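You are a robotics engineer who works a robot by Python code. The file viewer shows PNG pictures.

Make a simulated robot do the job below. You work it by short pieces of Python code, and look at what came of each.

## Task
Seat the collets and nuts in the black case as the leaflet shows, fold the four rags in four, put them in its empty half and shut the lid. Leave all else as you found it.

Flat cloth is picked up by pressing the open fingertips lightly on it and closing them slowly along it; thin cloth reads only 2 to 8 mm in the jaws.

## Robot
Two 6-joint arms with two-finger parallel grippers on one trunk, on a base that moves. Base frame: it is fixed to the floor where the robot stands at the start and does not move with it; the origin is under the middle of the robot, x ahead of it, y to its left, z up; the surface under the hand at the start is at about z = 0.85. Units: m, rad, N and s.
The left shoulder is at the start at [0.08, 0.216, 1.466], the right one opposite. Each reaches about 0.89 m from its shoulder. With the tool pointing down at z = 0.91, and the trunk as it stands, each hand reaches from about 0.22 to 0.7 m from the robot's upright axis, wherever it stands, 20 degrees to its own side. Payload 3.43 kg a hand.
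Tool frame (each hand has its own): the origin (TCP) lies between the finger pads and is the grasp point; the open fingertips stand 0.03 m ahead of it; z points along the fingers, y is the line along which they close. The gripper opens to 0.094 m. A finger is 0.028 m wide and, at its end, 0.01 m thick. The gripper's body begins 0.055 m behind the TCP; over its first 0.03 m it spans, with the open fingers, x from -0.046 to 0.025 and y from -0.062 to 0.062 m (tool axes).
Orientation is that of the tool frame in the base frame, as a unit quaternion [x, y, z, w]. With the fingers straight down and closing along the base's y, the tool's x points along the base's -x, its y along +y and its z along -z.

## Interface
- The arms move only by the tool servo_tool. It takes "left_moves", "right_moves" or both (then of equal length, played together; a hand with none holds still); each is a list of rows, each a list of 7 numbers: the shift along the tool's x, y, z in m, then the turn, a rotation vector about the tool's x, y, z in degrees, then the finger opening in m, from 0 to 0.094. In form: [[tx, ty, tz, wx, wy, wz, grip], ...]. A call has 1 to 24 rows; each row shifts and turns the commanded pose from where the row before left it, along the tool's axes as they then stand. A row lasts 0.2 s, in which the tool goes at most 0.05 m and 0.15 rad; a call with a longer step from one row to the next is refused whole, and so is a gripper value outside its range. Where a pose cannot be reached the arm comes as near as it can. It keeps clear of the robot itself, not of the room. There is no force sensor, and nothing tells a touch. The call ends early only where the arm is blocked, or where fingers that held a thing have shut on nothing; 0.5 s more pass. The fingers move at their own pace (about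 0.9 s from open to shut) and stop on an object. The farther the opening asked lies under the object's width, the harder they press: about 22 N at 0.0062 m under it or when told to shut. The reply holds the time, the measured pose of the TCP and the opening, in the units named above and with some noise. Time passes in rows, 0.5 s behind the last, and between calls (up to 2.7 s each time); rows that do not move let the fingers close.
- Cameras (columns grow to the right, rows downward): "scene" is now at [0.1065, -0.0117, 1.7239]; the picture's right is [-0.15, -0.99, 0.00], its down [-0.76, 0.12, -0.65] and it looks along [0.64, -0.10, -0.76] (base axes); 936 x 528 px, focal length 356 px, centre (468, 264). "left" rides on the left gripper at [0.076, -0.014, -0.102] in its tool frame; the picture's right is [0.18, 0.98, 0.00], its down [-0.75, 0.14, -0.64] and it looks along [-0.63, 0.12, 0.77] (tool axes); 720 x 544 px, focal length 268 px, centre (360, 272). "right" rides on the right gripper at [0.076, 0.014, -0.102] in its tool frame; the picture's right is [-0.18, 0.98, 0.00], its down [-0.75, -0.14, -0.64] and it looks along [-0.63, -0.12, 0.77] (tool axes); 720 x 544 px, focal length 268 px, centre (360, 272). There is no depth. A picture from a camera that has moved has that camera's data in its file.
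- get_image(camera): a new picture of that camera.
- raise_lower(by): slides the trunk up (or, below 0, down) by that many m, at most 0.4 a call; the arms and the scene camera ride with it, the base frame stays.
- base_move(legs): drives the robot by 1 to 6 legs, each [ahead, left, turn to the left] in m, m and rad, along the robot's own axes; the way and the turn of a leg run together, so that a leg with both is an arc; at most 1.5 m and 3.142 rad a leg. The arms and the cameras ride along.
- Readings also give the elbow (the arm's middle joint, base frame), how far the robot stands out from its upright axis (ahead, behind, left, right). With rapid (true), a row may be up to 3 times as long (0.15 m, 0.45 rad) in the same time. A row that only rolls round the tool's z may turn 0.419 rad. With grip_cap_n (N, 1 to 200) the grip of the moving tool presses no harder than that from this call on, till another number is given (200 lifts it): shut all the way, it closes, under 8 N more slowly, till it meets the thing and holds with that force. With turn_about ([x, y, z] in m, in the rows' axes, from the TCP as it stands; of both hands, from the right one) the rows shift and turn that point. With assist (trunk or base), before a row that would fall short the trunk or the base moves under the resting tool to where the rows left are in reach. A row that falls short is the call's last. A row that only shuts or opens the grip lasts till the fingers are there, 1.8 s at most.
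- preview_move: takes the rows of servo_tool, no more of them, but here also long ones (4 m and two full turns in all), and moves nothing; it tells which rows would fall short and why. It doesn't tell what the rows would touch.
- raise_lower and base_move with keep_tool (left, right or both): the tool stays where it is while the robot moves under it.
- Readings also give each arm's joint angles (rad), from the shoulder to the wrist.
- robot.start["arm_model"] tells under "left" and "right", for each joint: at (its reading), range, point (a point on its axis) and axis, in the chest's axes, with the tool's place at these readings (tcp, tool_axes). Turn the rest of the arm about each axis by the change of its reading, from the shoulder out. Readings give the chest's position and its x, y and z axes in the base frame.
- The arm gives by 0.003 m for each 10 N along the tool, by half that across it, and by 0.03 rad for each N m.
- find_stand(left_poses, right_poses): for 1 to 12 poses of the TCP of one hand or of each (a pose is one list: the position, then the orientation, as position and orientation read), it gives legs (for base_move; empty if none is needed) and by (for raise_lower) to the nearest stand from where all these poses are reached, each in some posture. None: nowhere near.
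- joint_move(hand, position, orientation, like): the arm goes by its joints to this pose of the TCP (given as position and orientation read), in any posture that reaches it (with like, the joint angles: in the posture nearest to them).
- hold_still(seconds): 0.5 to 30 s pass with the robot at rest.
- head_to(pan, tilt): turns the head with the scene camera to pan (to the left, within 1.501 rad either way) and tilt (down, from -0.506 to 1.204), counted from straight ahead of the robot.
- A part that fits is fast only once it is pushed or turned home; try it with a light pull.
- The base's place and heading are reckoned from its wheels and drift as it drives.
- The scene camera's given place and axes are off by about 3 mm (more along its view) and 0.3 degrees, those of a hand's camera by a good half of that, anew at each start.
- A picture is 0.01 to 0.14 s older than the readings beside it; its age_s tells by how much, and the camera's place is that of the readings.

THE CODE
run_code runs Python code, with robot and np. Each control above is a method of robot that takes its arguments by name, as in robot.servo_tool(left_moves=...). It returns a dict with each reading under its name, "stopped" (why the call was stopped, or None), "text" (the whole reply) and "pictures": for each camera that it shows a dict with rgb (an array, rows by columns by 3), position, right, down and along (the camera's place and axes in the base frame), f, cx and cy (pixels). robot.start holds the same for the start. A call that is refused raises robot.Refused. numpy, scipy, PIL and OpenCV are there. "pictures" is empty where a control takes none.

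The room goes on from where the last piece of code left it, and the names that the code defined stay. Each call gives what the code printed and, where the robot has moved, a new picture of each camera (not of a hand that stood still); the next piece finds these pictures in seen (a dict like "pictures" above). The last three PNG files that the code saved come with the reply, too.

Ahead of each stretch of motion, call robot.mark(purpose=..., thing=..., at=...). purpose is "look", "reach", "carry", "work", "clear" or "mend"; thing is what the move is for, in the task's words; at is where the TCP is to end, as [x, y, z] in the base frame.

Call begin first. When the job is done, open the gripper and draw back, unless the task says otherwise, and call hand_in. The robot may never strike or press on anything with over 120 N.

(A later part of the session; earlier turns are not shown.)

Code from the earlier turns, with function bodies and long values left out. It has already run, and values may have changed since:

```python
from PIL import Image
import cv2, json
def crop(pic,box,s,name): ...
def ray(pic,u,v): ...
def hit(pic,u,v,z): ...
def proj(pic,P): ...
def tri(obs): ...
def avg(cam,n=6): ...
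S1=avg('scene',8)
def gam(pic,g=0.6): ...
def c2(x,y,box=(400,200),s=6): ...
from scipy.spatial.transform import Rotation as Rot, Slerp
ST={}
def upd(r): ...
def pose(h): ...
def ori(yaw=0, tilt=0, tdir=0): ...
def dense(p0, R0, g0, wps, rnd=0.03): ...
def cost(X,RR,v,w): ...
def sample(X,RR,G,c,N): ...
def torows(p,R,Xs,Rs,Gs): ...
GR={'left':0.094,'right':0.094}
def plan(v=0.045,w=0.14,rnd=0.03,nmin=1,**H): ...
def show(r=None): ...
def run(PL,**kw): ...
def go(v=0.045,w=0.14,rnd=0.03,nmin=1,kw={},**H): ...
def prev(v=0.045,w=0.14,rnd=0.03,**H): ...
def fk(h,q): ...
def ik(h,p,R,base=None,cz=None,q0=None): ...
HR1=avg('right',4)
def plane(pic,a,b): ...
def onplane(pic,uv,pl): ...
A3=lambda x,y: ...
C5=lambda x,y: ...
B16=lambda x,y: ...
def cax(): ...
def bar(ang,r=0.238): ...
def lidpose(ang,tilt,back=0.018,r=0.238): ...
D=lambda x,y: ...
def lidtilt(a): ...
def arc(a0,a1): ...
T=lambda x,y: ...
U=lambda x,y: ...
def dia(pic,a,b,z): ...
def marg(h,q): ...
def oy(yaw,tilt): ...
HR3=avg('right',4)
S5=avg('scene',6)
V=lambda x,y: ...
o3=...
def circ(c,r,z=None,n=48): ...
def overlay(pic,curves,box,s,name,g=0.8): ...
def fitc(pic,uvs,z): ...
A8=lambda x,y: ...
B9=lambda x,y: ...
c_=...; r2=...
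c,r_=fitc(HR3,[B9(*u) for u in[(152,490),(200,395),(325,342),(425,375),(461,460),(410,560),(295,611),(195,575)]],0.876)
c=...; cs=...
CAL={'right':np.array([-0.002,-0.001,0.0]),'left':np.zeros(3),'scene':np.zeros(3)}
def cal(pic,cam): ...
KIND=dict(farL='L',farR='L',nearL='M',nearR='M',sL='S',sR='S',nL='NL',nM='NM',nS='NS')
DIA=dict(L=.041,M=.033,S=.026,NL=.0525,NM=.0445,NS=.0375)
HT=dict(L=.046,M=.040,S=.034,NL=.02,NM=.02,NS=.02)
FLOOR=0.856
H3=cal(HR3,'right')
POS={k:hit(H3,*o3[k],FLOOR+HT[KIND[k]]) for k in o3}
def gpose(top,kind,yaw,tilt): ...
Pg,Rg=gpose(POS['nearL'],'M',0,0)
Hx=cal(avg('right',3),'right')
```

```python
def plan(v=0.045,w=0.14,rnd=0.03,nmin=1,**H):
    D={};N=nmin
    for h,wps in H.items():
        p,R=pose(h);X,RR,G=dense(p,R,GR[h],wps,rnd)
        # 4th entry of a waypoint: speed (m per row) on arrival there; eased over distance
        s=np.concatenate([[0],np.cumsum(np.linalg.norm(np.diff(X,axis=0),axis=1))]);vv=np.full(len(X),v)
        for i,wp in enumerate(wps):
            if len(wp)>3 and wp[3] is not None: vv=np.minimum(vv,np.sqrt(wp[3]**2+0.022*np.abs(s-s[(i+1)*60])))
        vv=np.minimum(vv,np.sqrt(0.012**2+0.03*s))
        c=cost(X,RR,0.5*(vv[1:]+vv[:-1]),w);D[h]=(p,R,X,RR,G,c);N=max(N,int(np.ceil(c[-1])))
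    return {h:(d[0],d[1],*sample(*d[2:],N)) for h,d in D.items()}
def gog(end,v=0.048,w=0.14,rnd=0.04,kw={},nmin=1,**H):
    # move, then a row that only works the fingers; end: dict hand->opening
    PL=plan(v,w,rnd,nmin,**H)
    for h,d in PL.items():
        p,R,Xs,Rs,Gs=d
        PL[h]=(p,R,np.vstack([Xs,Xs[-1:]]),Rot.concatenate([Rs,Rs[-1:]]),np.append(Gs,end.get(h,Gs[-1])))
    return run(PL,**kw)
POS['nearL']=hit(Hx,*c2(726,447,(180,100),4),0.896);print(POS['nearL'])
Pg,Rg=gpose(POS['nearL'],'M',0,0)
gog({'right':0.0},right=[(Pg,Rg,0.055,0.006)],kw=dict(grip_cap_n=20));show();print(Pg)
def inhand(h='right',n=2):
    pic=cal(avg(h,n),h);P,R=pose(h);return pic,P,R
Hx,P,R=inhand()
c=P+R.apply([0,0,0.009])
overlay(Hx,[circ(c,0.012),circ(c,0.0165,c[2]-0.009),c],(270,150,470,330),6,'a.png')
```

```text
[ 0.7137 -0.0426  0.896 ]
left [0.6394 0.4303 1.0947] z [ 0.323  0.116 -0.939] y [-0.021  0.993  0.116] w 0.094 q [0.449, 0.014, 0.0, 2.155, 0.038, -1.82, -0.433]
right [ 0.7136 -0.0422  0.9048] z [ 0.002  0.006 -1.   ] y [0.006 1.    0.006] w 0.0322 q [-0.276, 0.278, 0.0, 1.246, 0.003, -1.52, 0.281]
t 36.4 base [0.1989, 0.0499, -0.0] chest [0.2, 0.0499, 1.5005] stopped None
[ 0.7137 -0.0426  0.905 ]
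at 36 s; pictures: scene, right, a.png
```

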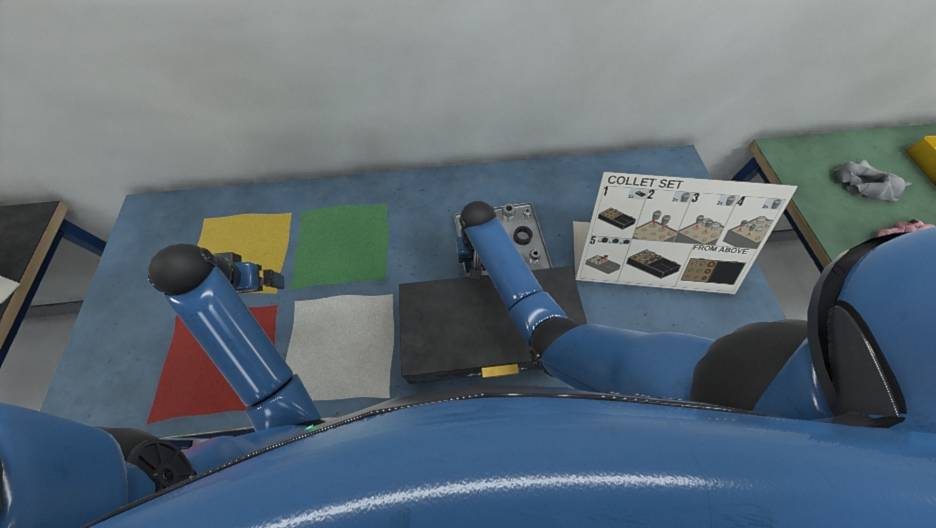

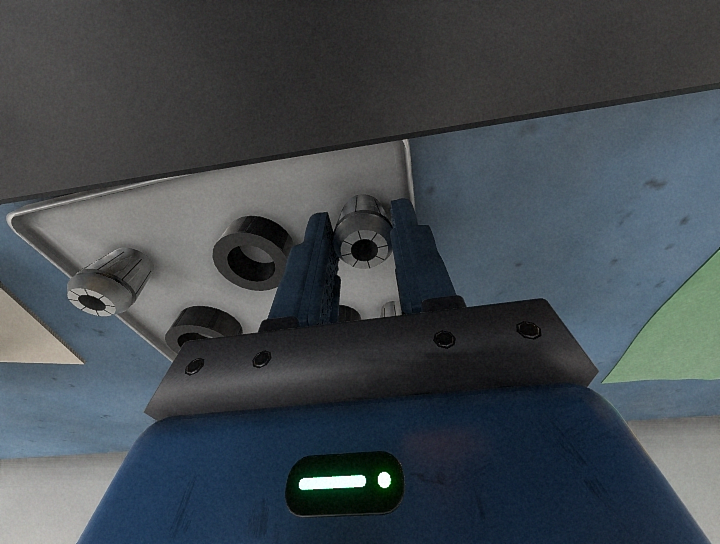

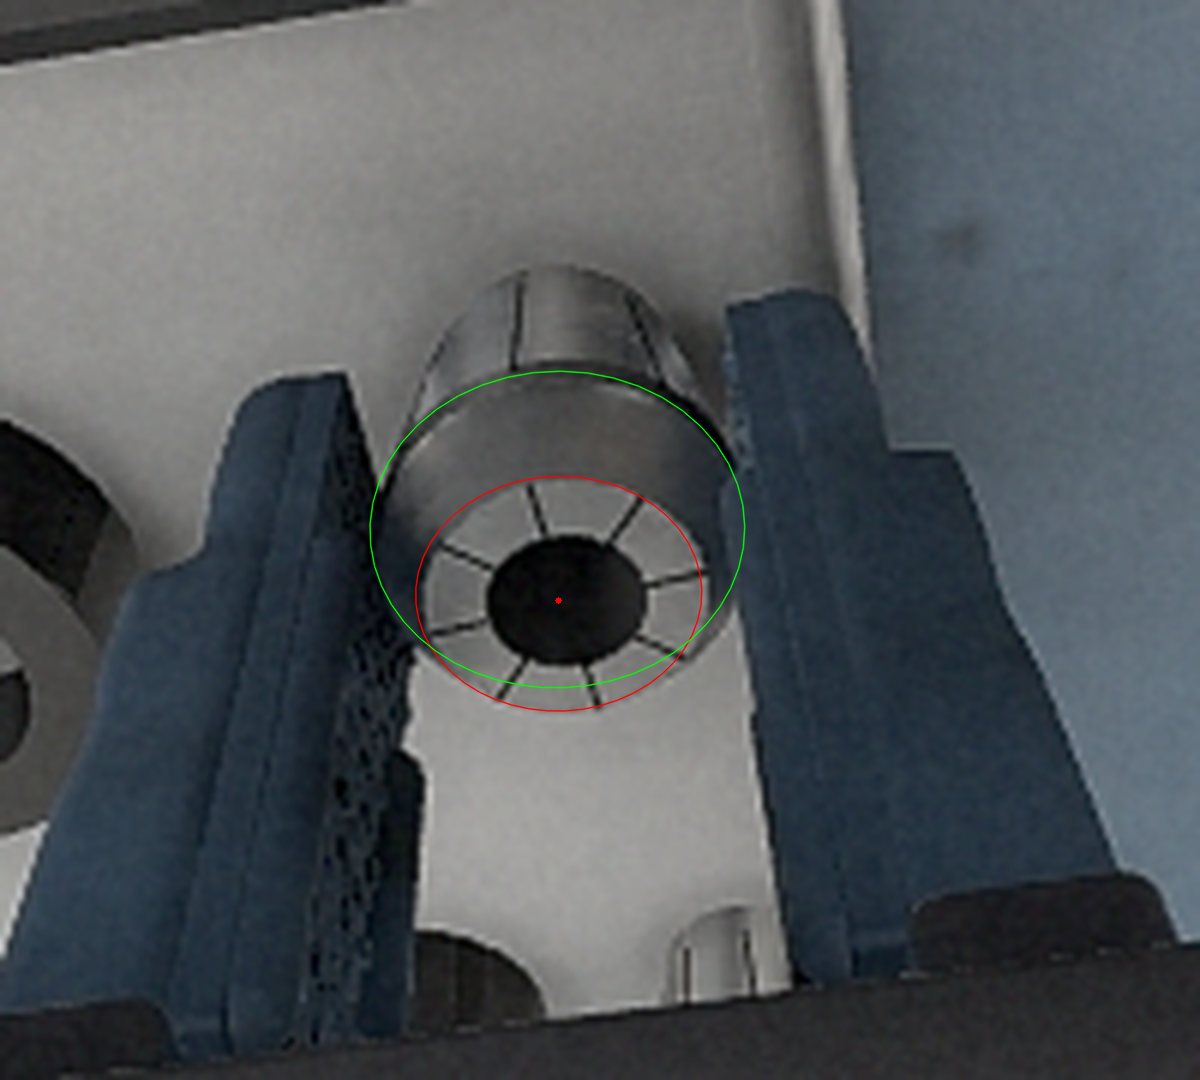

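```python
CAL['right']=np.array([-0.0026,-0.001,0.0])
TAB=0.850
SPOT=dict(nearL=(0.49,-0.345),nearR=(0.49,-0.425),sL=(0.43,-0.345),sR=(0.43,-0.425),farR=(0.555,-0.345),nL=(0.555,-0.425),nM=(0.49,-0.505),nS=(0.43,-0.505))
TILT=dict(nearL=0,nearR=0,nM=0,nL=6,sL=0,nS=6,farR=20,sR=20,farL=20);YAW=dict(nearL=0,nearR=0,nM=0,nL=0,sL=70,nS=0,farR=35,sR=0,farL=0)
OPEN=lambda k:DIA[KIND[k]]+0.02
STG={}
def stage(k,release=True):
    kind=KIND[k];P,R=pose('right');top=np.array([*SPOT[k],TAB+HT[kind]]);STG[k]=top
    Pp,Rp=gpose(top-[0,0,0.001],kind,0,TILT[k]);t=max(TILT[k],12)
    y1=float(np.clip(P[1],-0.2,0))
    W=[(P+[0,0,0.06],None),([min(P[0],0.76),y1*0.7-0.05,1.045],oy(YAW[k]*0.5,t)),([0.5*(0.58+Pp[0]),min(Pp[1]+0.06,-0.31),1.045],oy(0,t)),(Pp+[0,0,0.085],Rp),(Pp,Rp,None,0.005)]
    robot.mark(purpose="carry",thing={'L':'large collet','M':'medium collet','S':'small collet'}.get(kind,'nut'),at=list(map(float,Pp)))
    r=gog({'right':OPEN(k)} if release else {},right=W,rnd=0.06)
    P,R=pose('right');print(k,'placed; pose error',P-Pp,'w',ST['right_gripper_width'],'t',ST['time']);return r
stage('nearL')
Hx=cal(avg('right',2),'right');c=STG['nearL']
overlay(Hx,[circ(c,0.012),circ(c,0.0165,c[2]-0.009),circ(c,0.0125,TAB)],(270,150,470,330),5,'a.png')
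```

```text
nearL placed; pose error [ 0.0008 -0.0009  0.0002] w 0.053 t 40.0
at 40 s; pictures: scene, right, a.png
```

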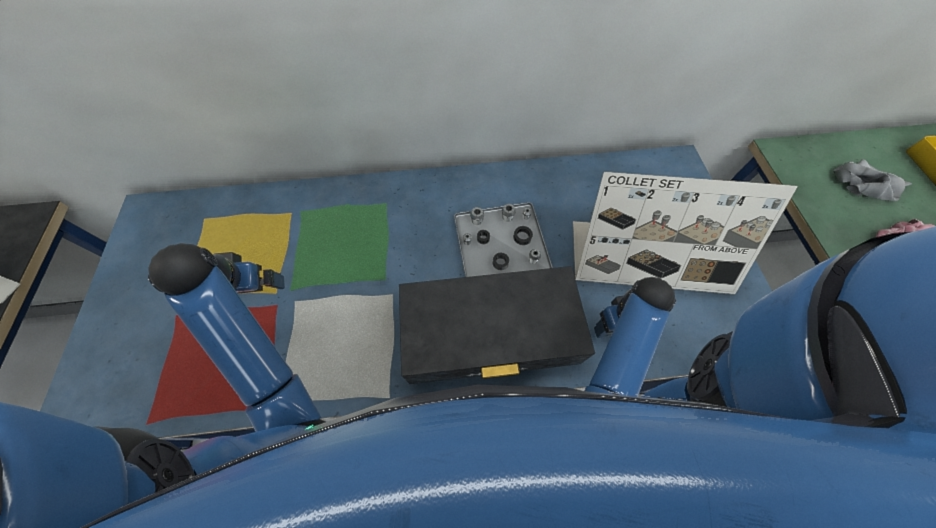

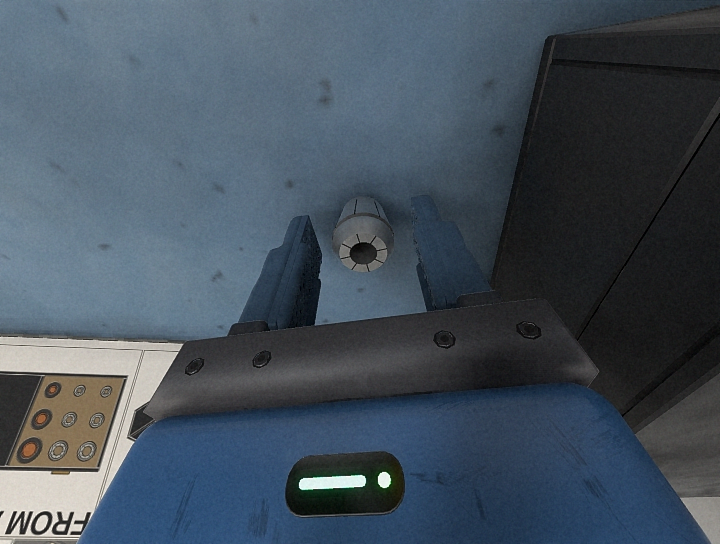

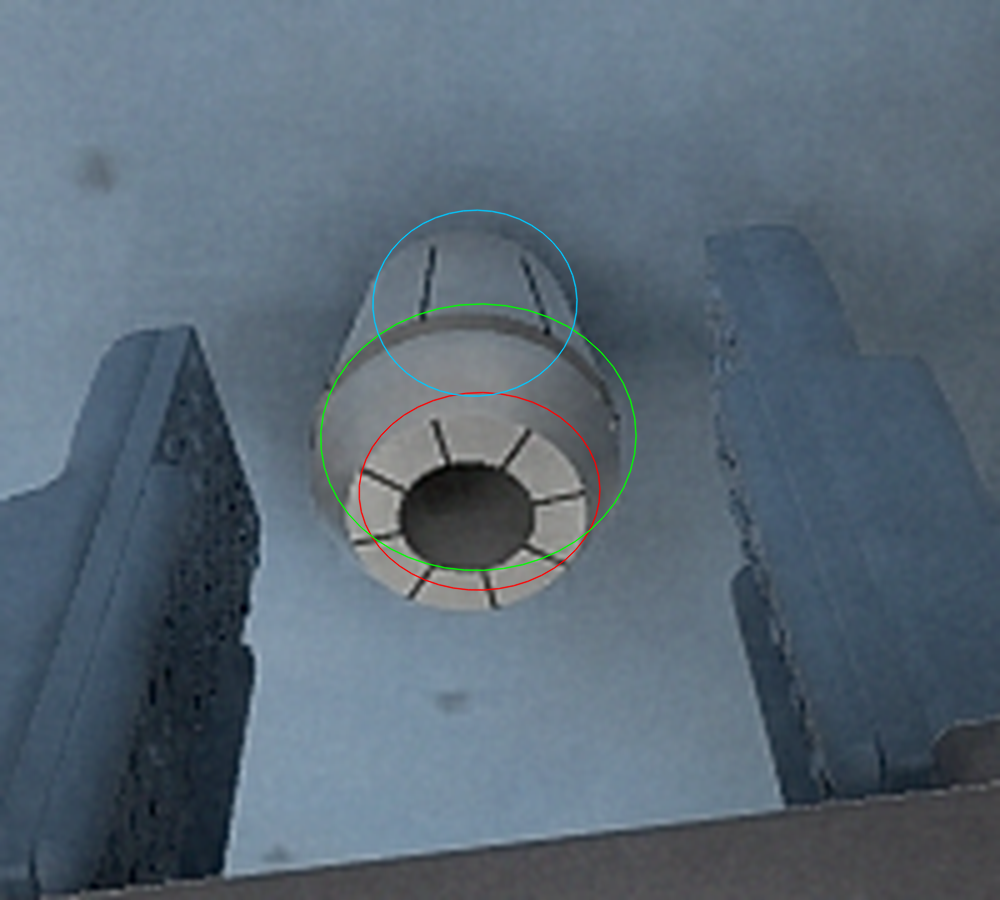

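```python
Image.fromarray(gam(Hx,0.9)).crop((0,340,160,544)).rotate(180).resize((960,1224),Image.LANCZOS).save('leaf.png')
TAB=0.852
H3=cal(HR3,'right')
for k in o3: POS[k]=hit(H3,*o3[k],FLOOR+HT[KIND[k]])+[0.0008,0,0]
NAME={'L':'large collet','M':'medium collet','S':'small collet','NL':'large nut','NM':'medium nut','NS':'small nut'}
def fetch(k,op=None):
    kind=KIND[k];P,R=pose('right');Pg,Rg=gpose(POS[k],kind,YAW[k],TILT[k]);t=max(TILT[k],12);op=op or OPEN(k)
    y1=float(np.clip(Pg[1],-0.2,0))
    W=[(P+[0,0,0.07],None),([0.5*(0.58+P[0]),min(P[1]+0.06,-0.31),1.025],oy(0,t),op),([min(Pg[0]-0.005,0.76),y1*0.7-0.05,1.025],oy(YAW[k]*0.7,t)),(Pg+[0,0,0.06],Rg),(Pg,Rg,None,0.006)]
    robot.mark(purpose="reach",thing=NAME[kind],at=list(map(float,Pg)))
    r=gog({'right':0.0},right=W,rnd=0.06)
    P,R=pose('right');print(k,'gripped; pose error',P-Pg,'w',ST['right_gripper_width'],'t',ST['time'])
    ok=abs(ST['right_gripper_width']-DIA[kind])<0.004 and not r['stopped']
    return ok
def snap(name):
    pic=robot.get_image(camera='right')['pictures']['right'];crop(gam(pic,0.8),(230,130,500,330),3,name);return cal(pic,'right')
if fetch('nearR'):
    snap('a.png');stage('nearR');snap('b.png')
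```

```text
nearR gripped; pose error [-0.0002  0.0007 -0.0007] w 0.0319 t 43.7
nearR placed; pose error [ 0.0005 -0.0009  0.0012] w 0.0529 t 47.4
at 47 s; pictures: scene, right, leaf.png, a.png, b.png
```

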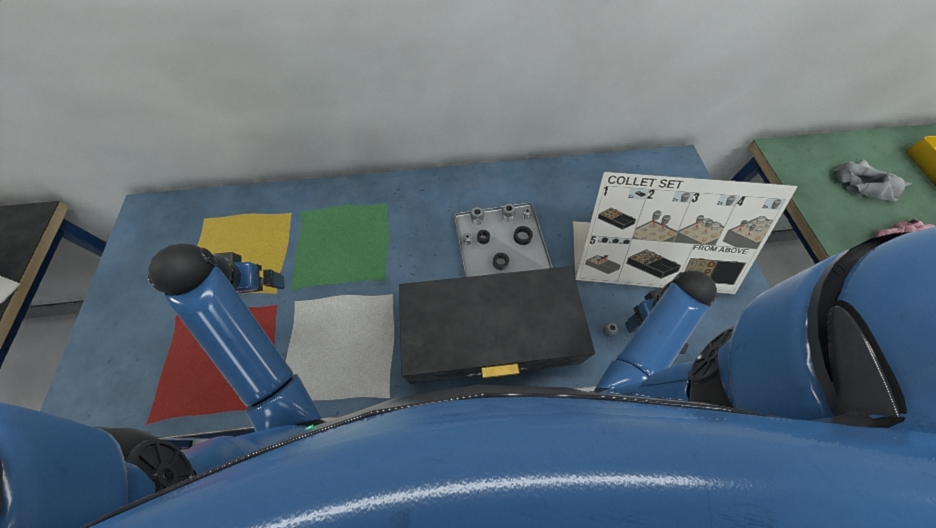

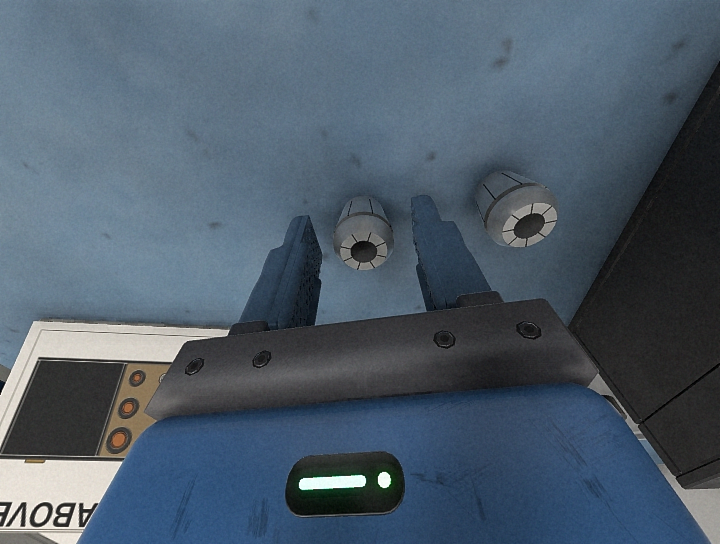

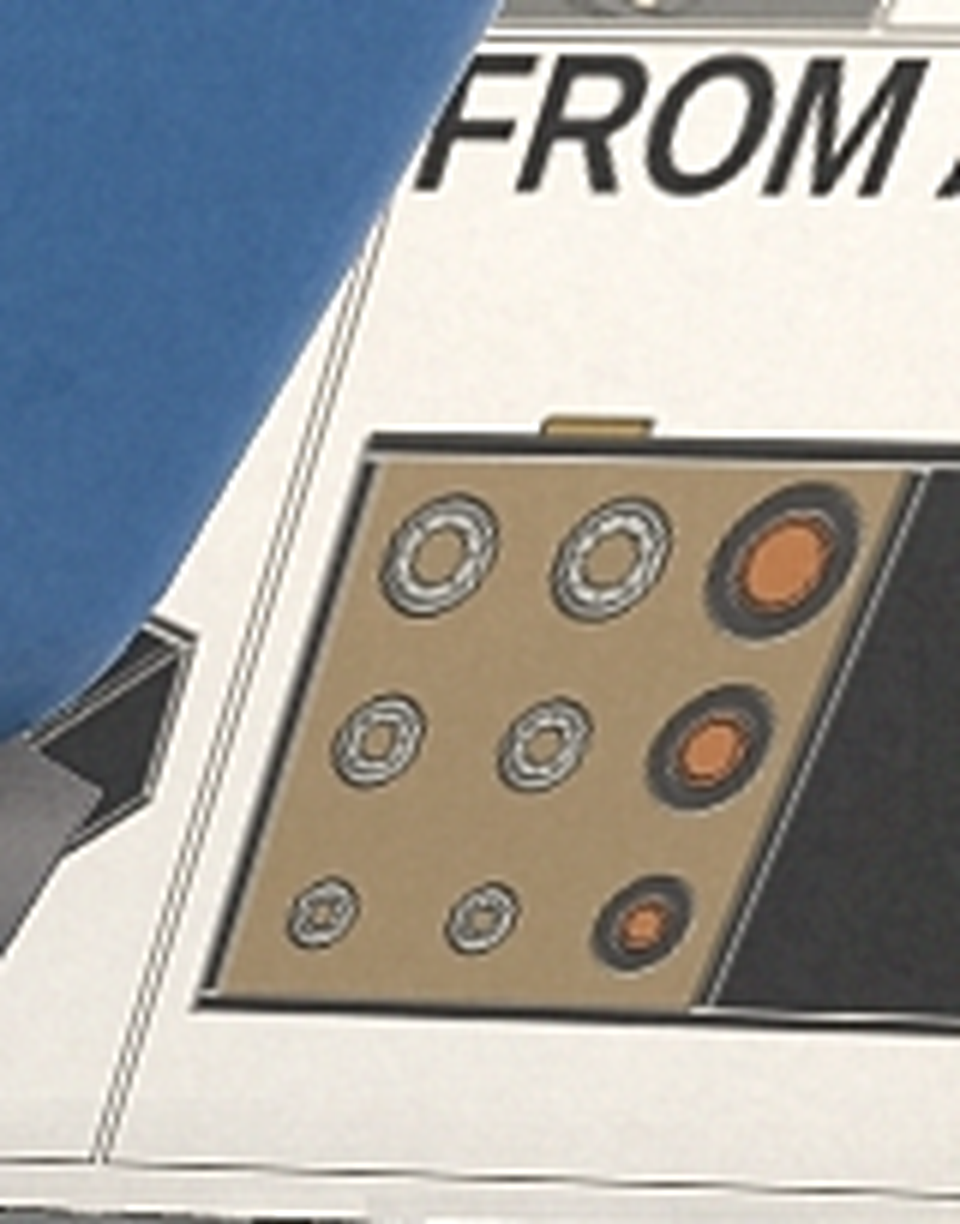

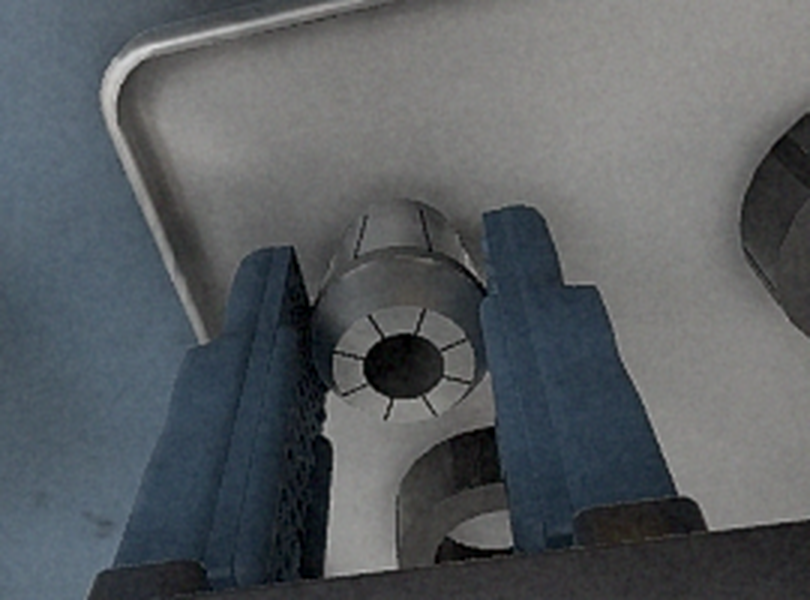

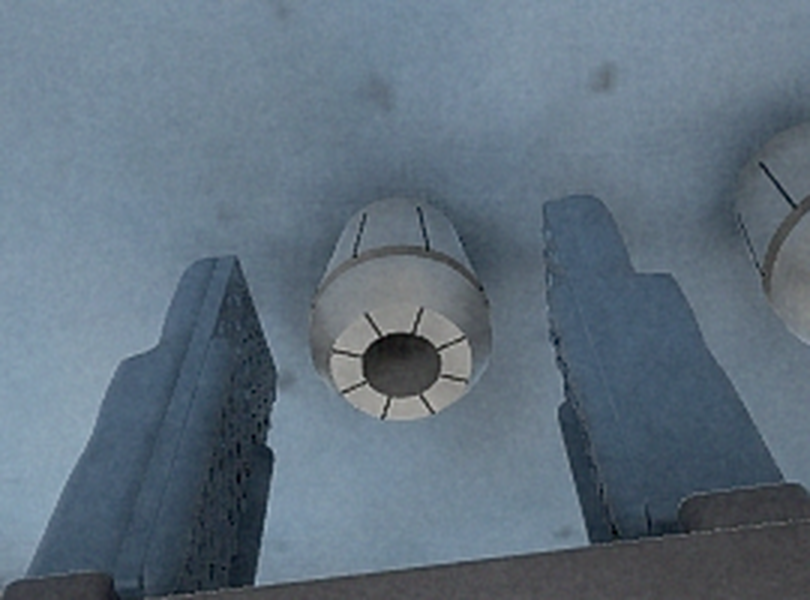

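```python
TILT['nM']=-6
if fetch('nM'):
    snap('a.png');stage('nM')
    if fetch('nL'):
        snap('b.png');stage('nL')
```

```text
nM gripped; pose error [ 0.0014  0.     -0.0018] w 0.0449 t 52.5
nM placed; pose error [ 0.0001 -0.0008  0.0011] w 0.0649 t 56.8
nL gripped; pose error [ 0.0002  0.0002 -0.0002] w 0.052 t 61.7
nL placed; pose error [-0.0002  0.0002 -0.001 ] w 0.073 t 65.4
at 65 s; pictures: scene, right, a.png, b.png
```

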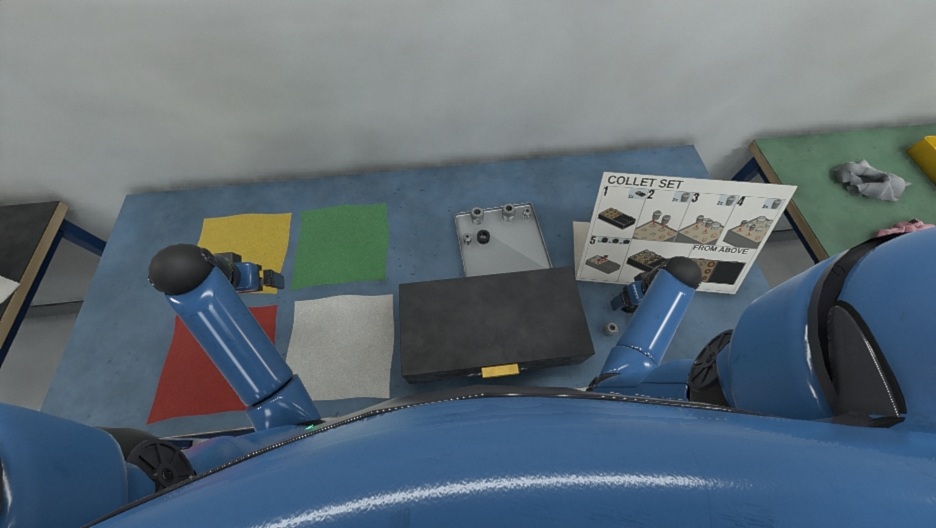

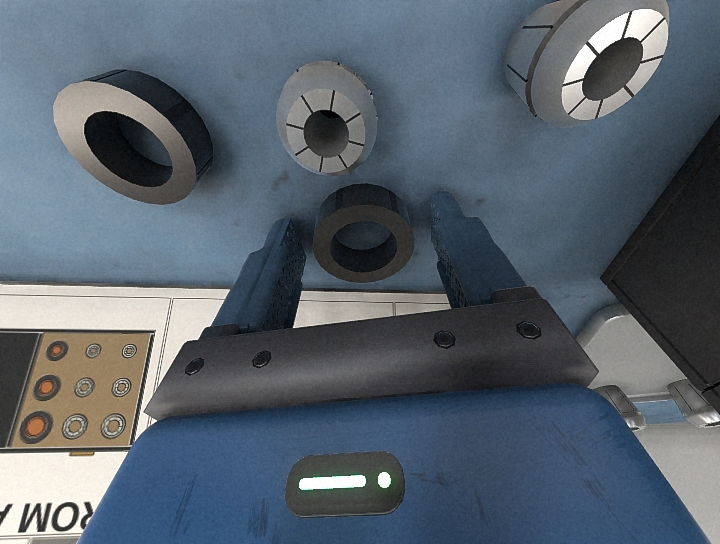

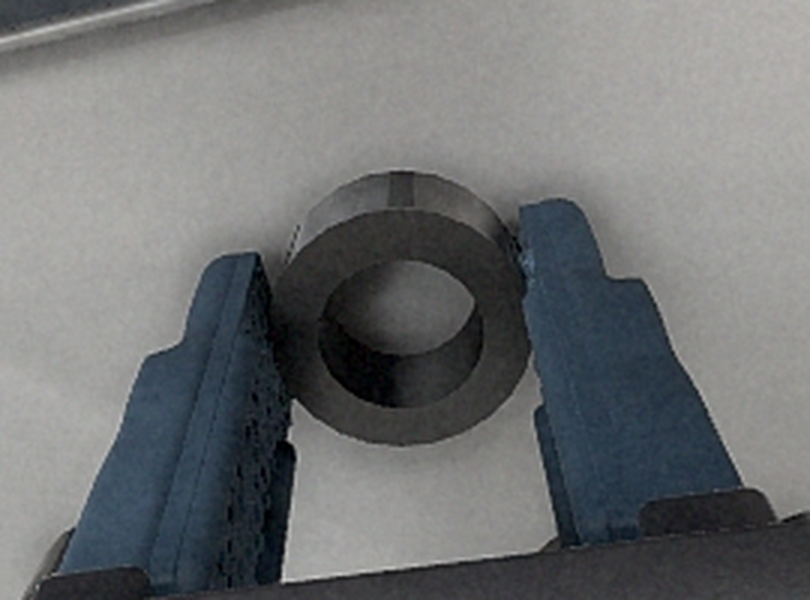

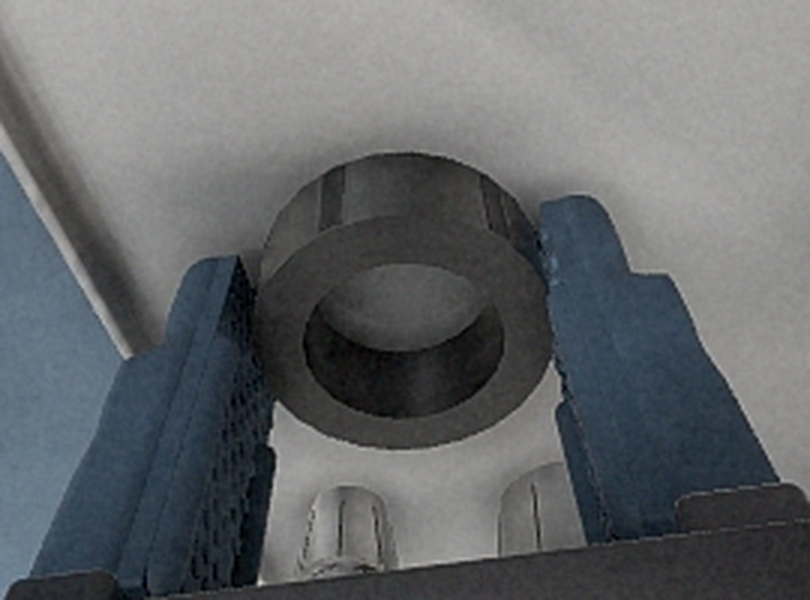

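```python
YAW['sL']=85
if fetch('sL'):
    snap('a.png');stage('sL')
    if fetch('nS'):
        snap('b.png');stage('nS')
```

```text
sL gripped; pose error [-0.0008  0.0007 -0.0006] w 0.025 t 70.3
sL placed; pose error [0.0902 0.0513 0.1463] w 0.025 t 74.3
nS gripped; pose error [ 0.     -0.0002  0.0006] w 0.0371 t 78.4
nS placed; pose error [-0.0012  0.0011  0.0005] w 0.0571 t 82.9
at 83 s; pictures: scene, right, a.png, b.png
```

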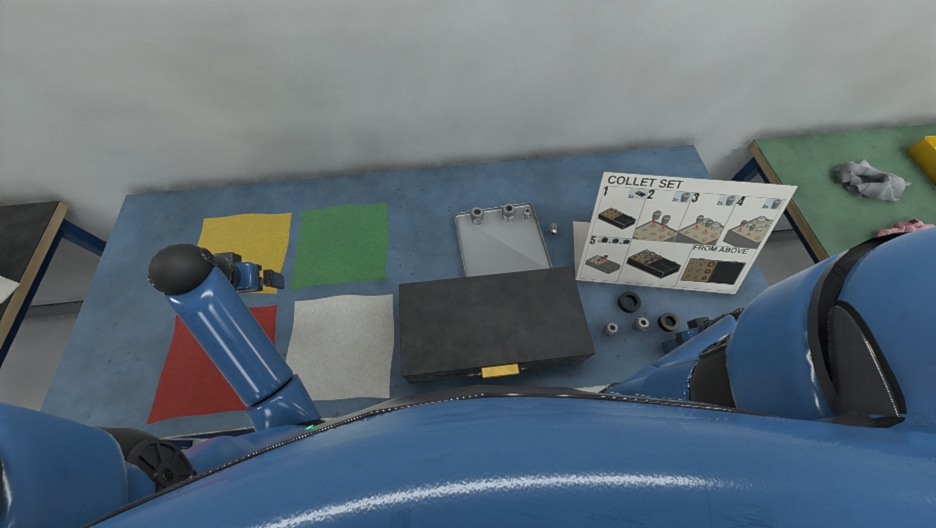

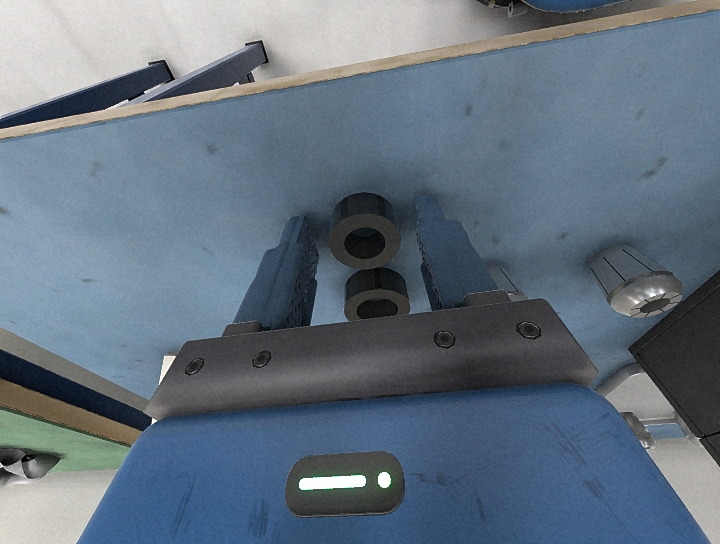

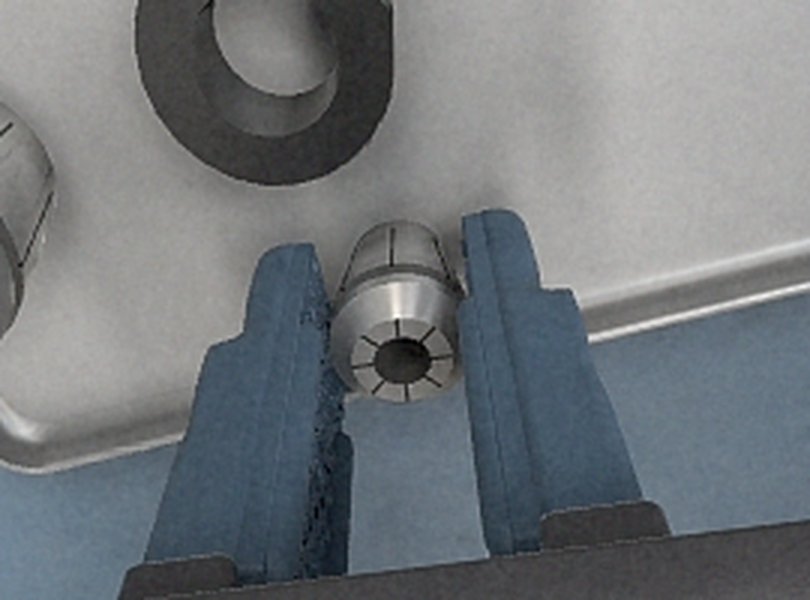

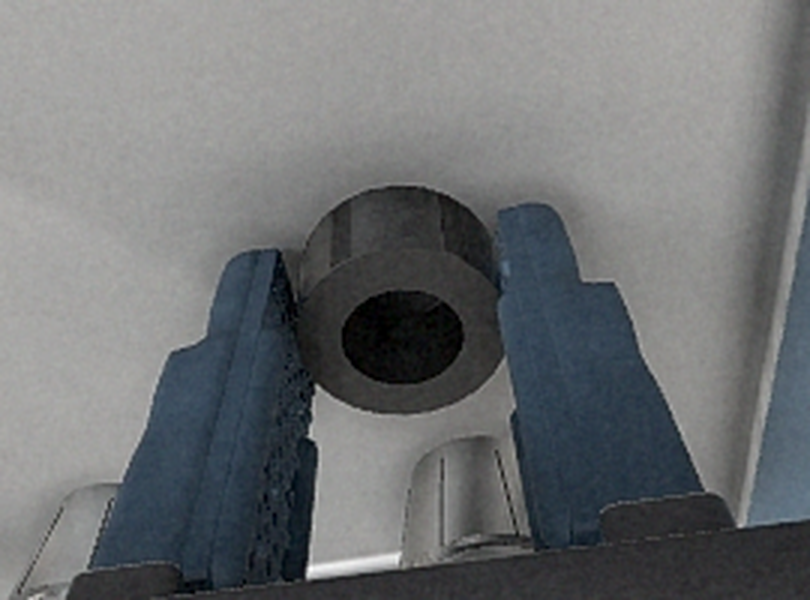

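```python
class Short(Exception): pass
def pv(PL):
    rows={h:torows(*d) for h,d in PL.items()};N=len(next(iter(rows.values())))
    if N>24:
        idx=np.unique(np.round(np.linspace(0,N-1,24)).astype(int))
        rows={h:torows(d[0],d[1],d[2][idx],d[3][idx],d[4][idx]) for h,d in PL.items()}
    return robot.preview_move(**{h+'_moves':x for h,x in rows.items()})['text']
def run(PL,tol=0.012,**kw):
    t=pv(PL)
    if 'every row is in reach' not in t or 'short' in t: raise Short('preview: '+t)
    rows={h:torows(*d) for h,d in PL.items()};N=len(next(iter(rows.values())))
    nc=int(np.ceil(N/24));per=int(np.ceil(N/nc))
    for i in range(0,N,per):
        r=upd(robot.servo_tool(**{h+'_moves':x[i:i+per] for h,x in rows.items()},**kw));j=min(i+per,N)-1
        for h,d in PL.items():
            e=np.linalg.norm(pose(h)[0]-d[2][j])
            if r['stopped'] or e>tol: print(r['text']);raise Short(f'{h} off by {e:.3f}; {r["stopped"]}')
            GR[h]=rows[h][j][6]
    return r
S6=avg('scene',10)
crop(gam(S6,0.8),(500,190,590,280),12,'a.png')
print(hit(S6,554,229,0.863))
for t in np.linspace(0,1,6):
    P=np.array([0.505,-0.31,1.045])*(1-t)+t*np.array([0.43,-0.345,0.98]);q,e,pts=ik('right',P,oy(0,12*(1-t)));print(P,q,round(e,4))
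```

```text
[ 0.81   -0.2924  0.863 ]
[ 0.505 -0.31   1.045] [ 0.666  -0.2929  0.      2.3058  0.1338 -1.8452 -0.6189] 0.0
[ 0.49  -0.317  1.032] [ 0.707  -0.3056  0.      2.2782  0.1127 -1.8433 -0.6697] 0.0
[ 0.475 -0.324  1.019] [ 0.748  -0.3157  0.      2.2477  0.0885 -1.8389 -0.7207] 0.0
[ 0.46  -0.331  1.006] [ 0.7889 -0.3233  0.      2.2145  0.0615 -1.832  -0.7714] 0.0
[ 0.445 -0.338  0.993] [ 0.8296 -0.3283  0.      2.1786  0.0318 -1.8222 -0.8213] 0.0
[ 0.43  -0.345  0.98 ] [ 0.8699 -0.3307  0.      2.1399 -0.0001 -1.8095 -0.87  ] 0.0
at 83 s; pictures: a.png
```

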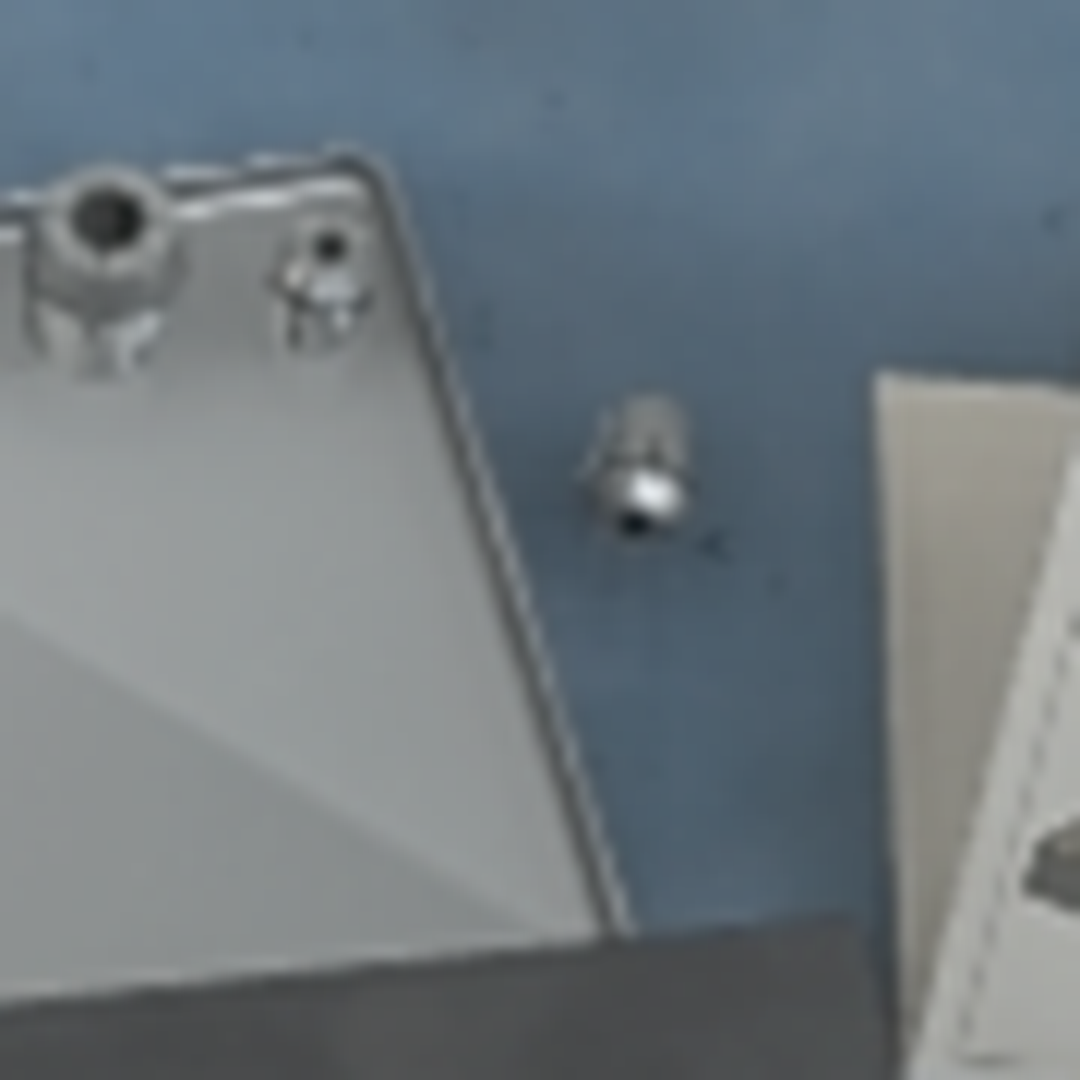

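```python
def pvw(h,wps):
    p,R=pose(h);rows=torows(p,R,[np.array(w[0],float) for w in wps],[w[1] for w in wps],[0.05]*len(wps))
    return robot.preview_move(**{h+'_moves':rows})['text']
for x,y in[(0.43,-0.345),(0.43,-0.425),(0.555,-0.345),(0.49,-0.585)]:
    print(x,y,pvw('right',[([0.55,-0.45,1.0],oy(0,12)),([0.5*(0.58+x),min(y+0.06,-0.31),1.045],oy(0,20)),([x-0.007,y,0.98],oy(0,20)),([x-0.007,y,0.895],oy(0,20))]))
print(pvw('right',[([0.55,-0.45,1.0],oy(0,12)),([0.505,-0.31,1.045],oy(0,12)),([0.43,-0.345,0.98],oy(0,0))]))
```

```text
0.43 -0.345 right hand would fall short: row 2, 3, 4 (row 2: the arm would meet the robot's body; short by 0.05 m and 0.052 rad; no clear posture reaches the last pose from here; it does with the base 0.0 m ahead and 0.1 to the left; it does with the tool turned by [0.349, 0.367, 0.122] rad about the base axes; with assist the robot looks for a place from which the rows are in reach)
0.43 -0.425 right hand would fall short: row 2, 3, 4 (row 2: the arm would meet the robot's body; short by 0.009 m and 0.017 rad; another posture of the arm reaches the last pose; with assist the robot looks for a place from which the rows are in reach)
0.555 -0.345 right hand would fall short: row 4 (row 4: the arm would meet the robot's body; short by 0.072 m and 0.0 rad; another posture of the arm reaches the last pose; with assist the robot looks for a place from which the rows are in reach)
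0.49 -0.585 every row is in reach
right hand would fall short: row 2, 3 (row 2: the arm would meet the robot's body; short by 0.024 m and 0.0 rad; no clear posture reaches the last pose from here; it does with the base 0.0 m ahead and 0.1 to the left; it does with the tool turned by [0.0, 0.262, 0.0] rad about the base axes; with assist the robot looks for a place from which the rows are in reach)
at 83 s; pictures: scene
```

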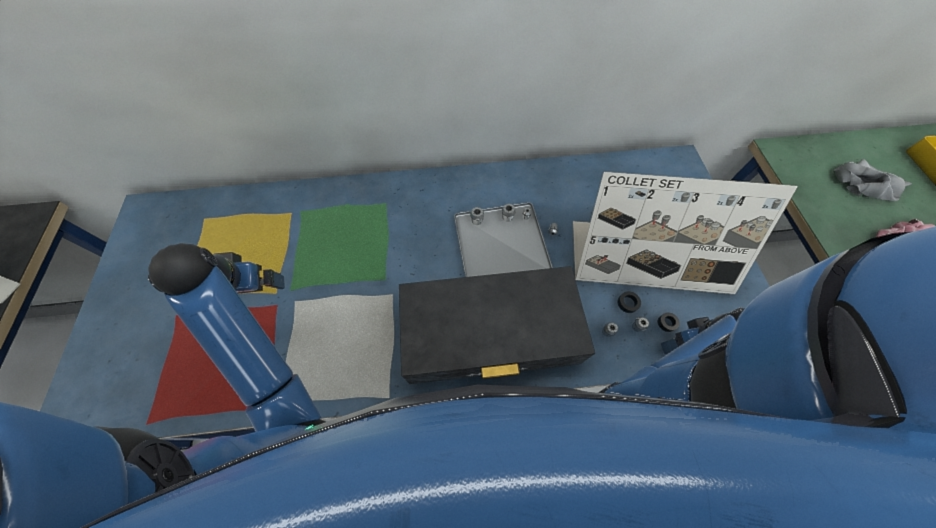

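```python
PYAW=dict(farR=55,sR=0);SPOT['sR']=(0.495,-0.585)
def stage(k):
    kind=KIND[k];P,R=pose('right');top=np.array([*SPOT[k],TAB+HT[kind]]);STG[k]=top;yw=PYAW.get(k,0)
    Pp,Rp=gpose(top-[0,0,0.001],kind,yw,TILT[k]);t=max(TILT[k],12)
    y1=float(np.clip(P[1],-0.2,0))
    W=[(P+[0,0,0.06],None),([min(P[0],0.76),y1*0.7-0.05,1.045],oy(YAW[k]*0.6+0.4*yw,t)),([0.5*(0.59+Pp[0]),min(Pp[1]+0.06,-0.32),1.045],oy(yw,t)),(Pp+[0,0,0.085],Rp),(Pp,Rp,None,0.005)]
    robot.mark(purpose="carry",thing=NAME[kind],at=list(map(float,Pp)))
    r=gog({'right':OPEN(k)},right=W,rnd=0.06)
    P,R=pose('right');print(k,'placed; pose error',P-Pp,'w',ST['right_gripper_width'],'t',ST['time']);return r
def fetch(k,op=None,yw0=0):
    kind=KIND[k];P,R=pose('right');Pg,Rg=gpose(POS[k],kind,YAW[k],TILT[k]);t=max(TILT[k],12);op=op or OPEN(k)
    y1=float(np.clip(Pg[1],-0.2,0))
    W=[(P+[0,0,0.07],None),([0.5*(0.66+P[0]),min(P[1]+0.08,-0.3),1.025],oy(yw0,12),op),([min(Pg[0]-0.005,0.76),y1*0.7-0.05,1.025],oy(YAW[k]*0.7,t)),(Pg+[0,0,0.06],Rg),(Pg,Rg,None,0.006)]
    robot.mark(purpose="reach",thing=NAME[kind],at=list(map(float,Pg)))
    r=gog({'right':0.0},right=W,rnd=0.06)
    P,R=pose('right');print(k,'gripped; pose error',P-Pg,'w',ST['right_gripper_width'],'t',ST['time'])
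    return abs(ST['right_gripper_width']-DIA[kind])<0.004
YAW['farR']=40
if fetch('farR',op=0.057):
    HD1=snap('a.png');stage('farR')
```

```text
farR gripped; pose error [-0.0003  0.001   0.0001] w 0.0397 t 88.0
farR placed; pose error [ 0.0003 -0.0006 -0.0004] w 0.0607 t 91.7
at 92 s; pictures: scene, right, a.png
```

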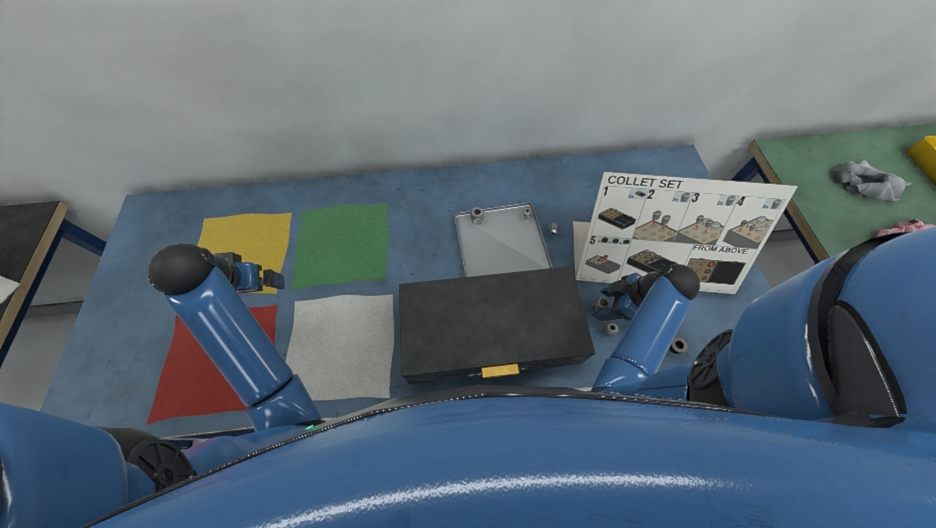

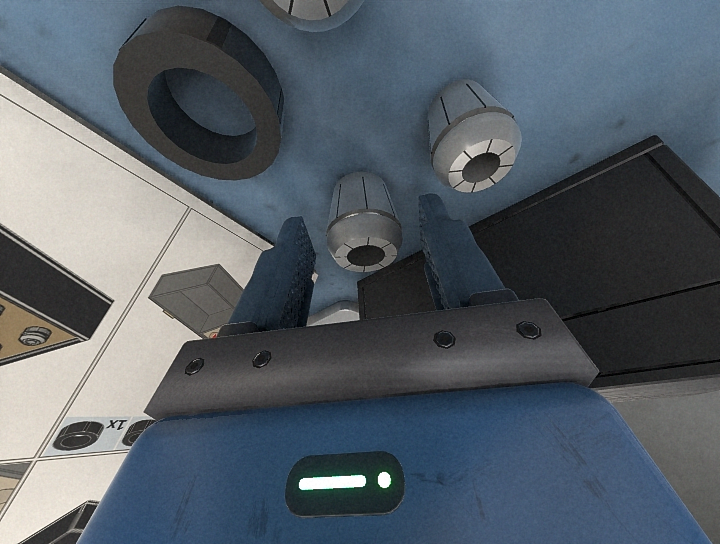

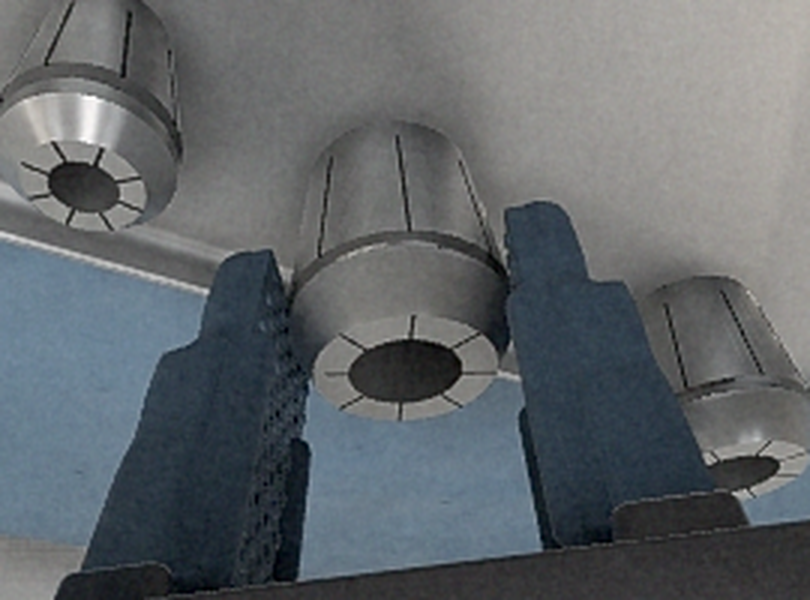

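```python
FWC=0.0225
def gpose(top,kind,yaw,tilt):
    R=oy(yaw,tilt)
    dz,fw=(0.008,0.024) if kind[0]=='N' else (0.010,FWC)
    return np.array(top)-[0,0,dz]-R.apply([0,0,fw]),R
TILT['sR']=18
if fetch('sR',op=0.042,yw0=35):
    HD2=cal(avg('right',4),'right');Image.fromarray(gam(HD2,0.8)).resize((1440,1088),Image.LANCZOS).save('a.png');stage('sR')
```

```text
sR gripped; pose error [-0.0004  0.0001 -0.0006] w 0.025 t 96.2
sR placed; pose error [ 0.0016 -0.001  -0.0008] w 0.0458 t 100.7
at 101 s; pictures: scene, right, a.png
```

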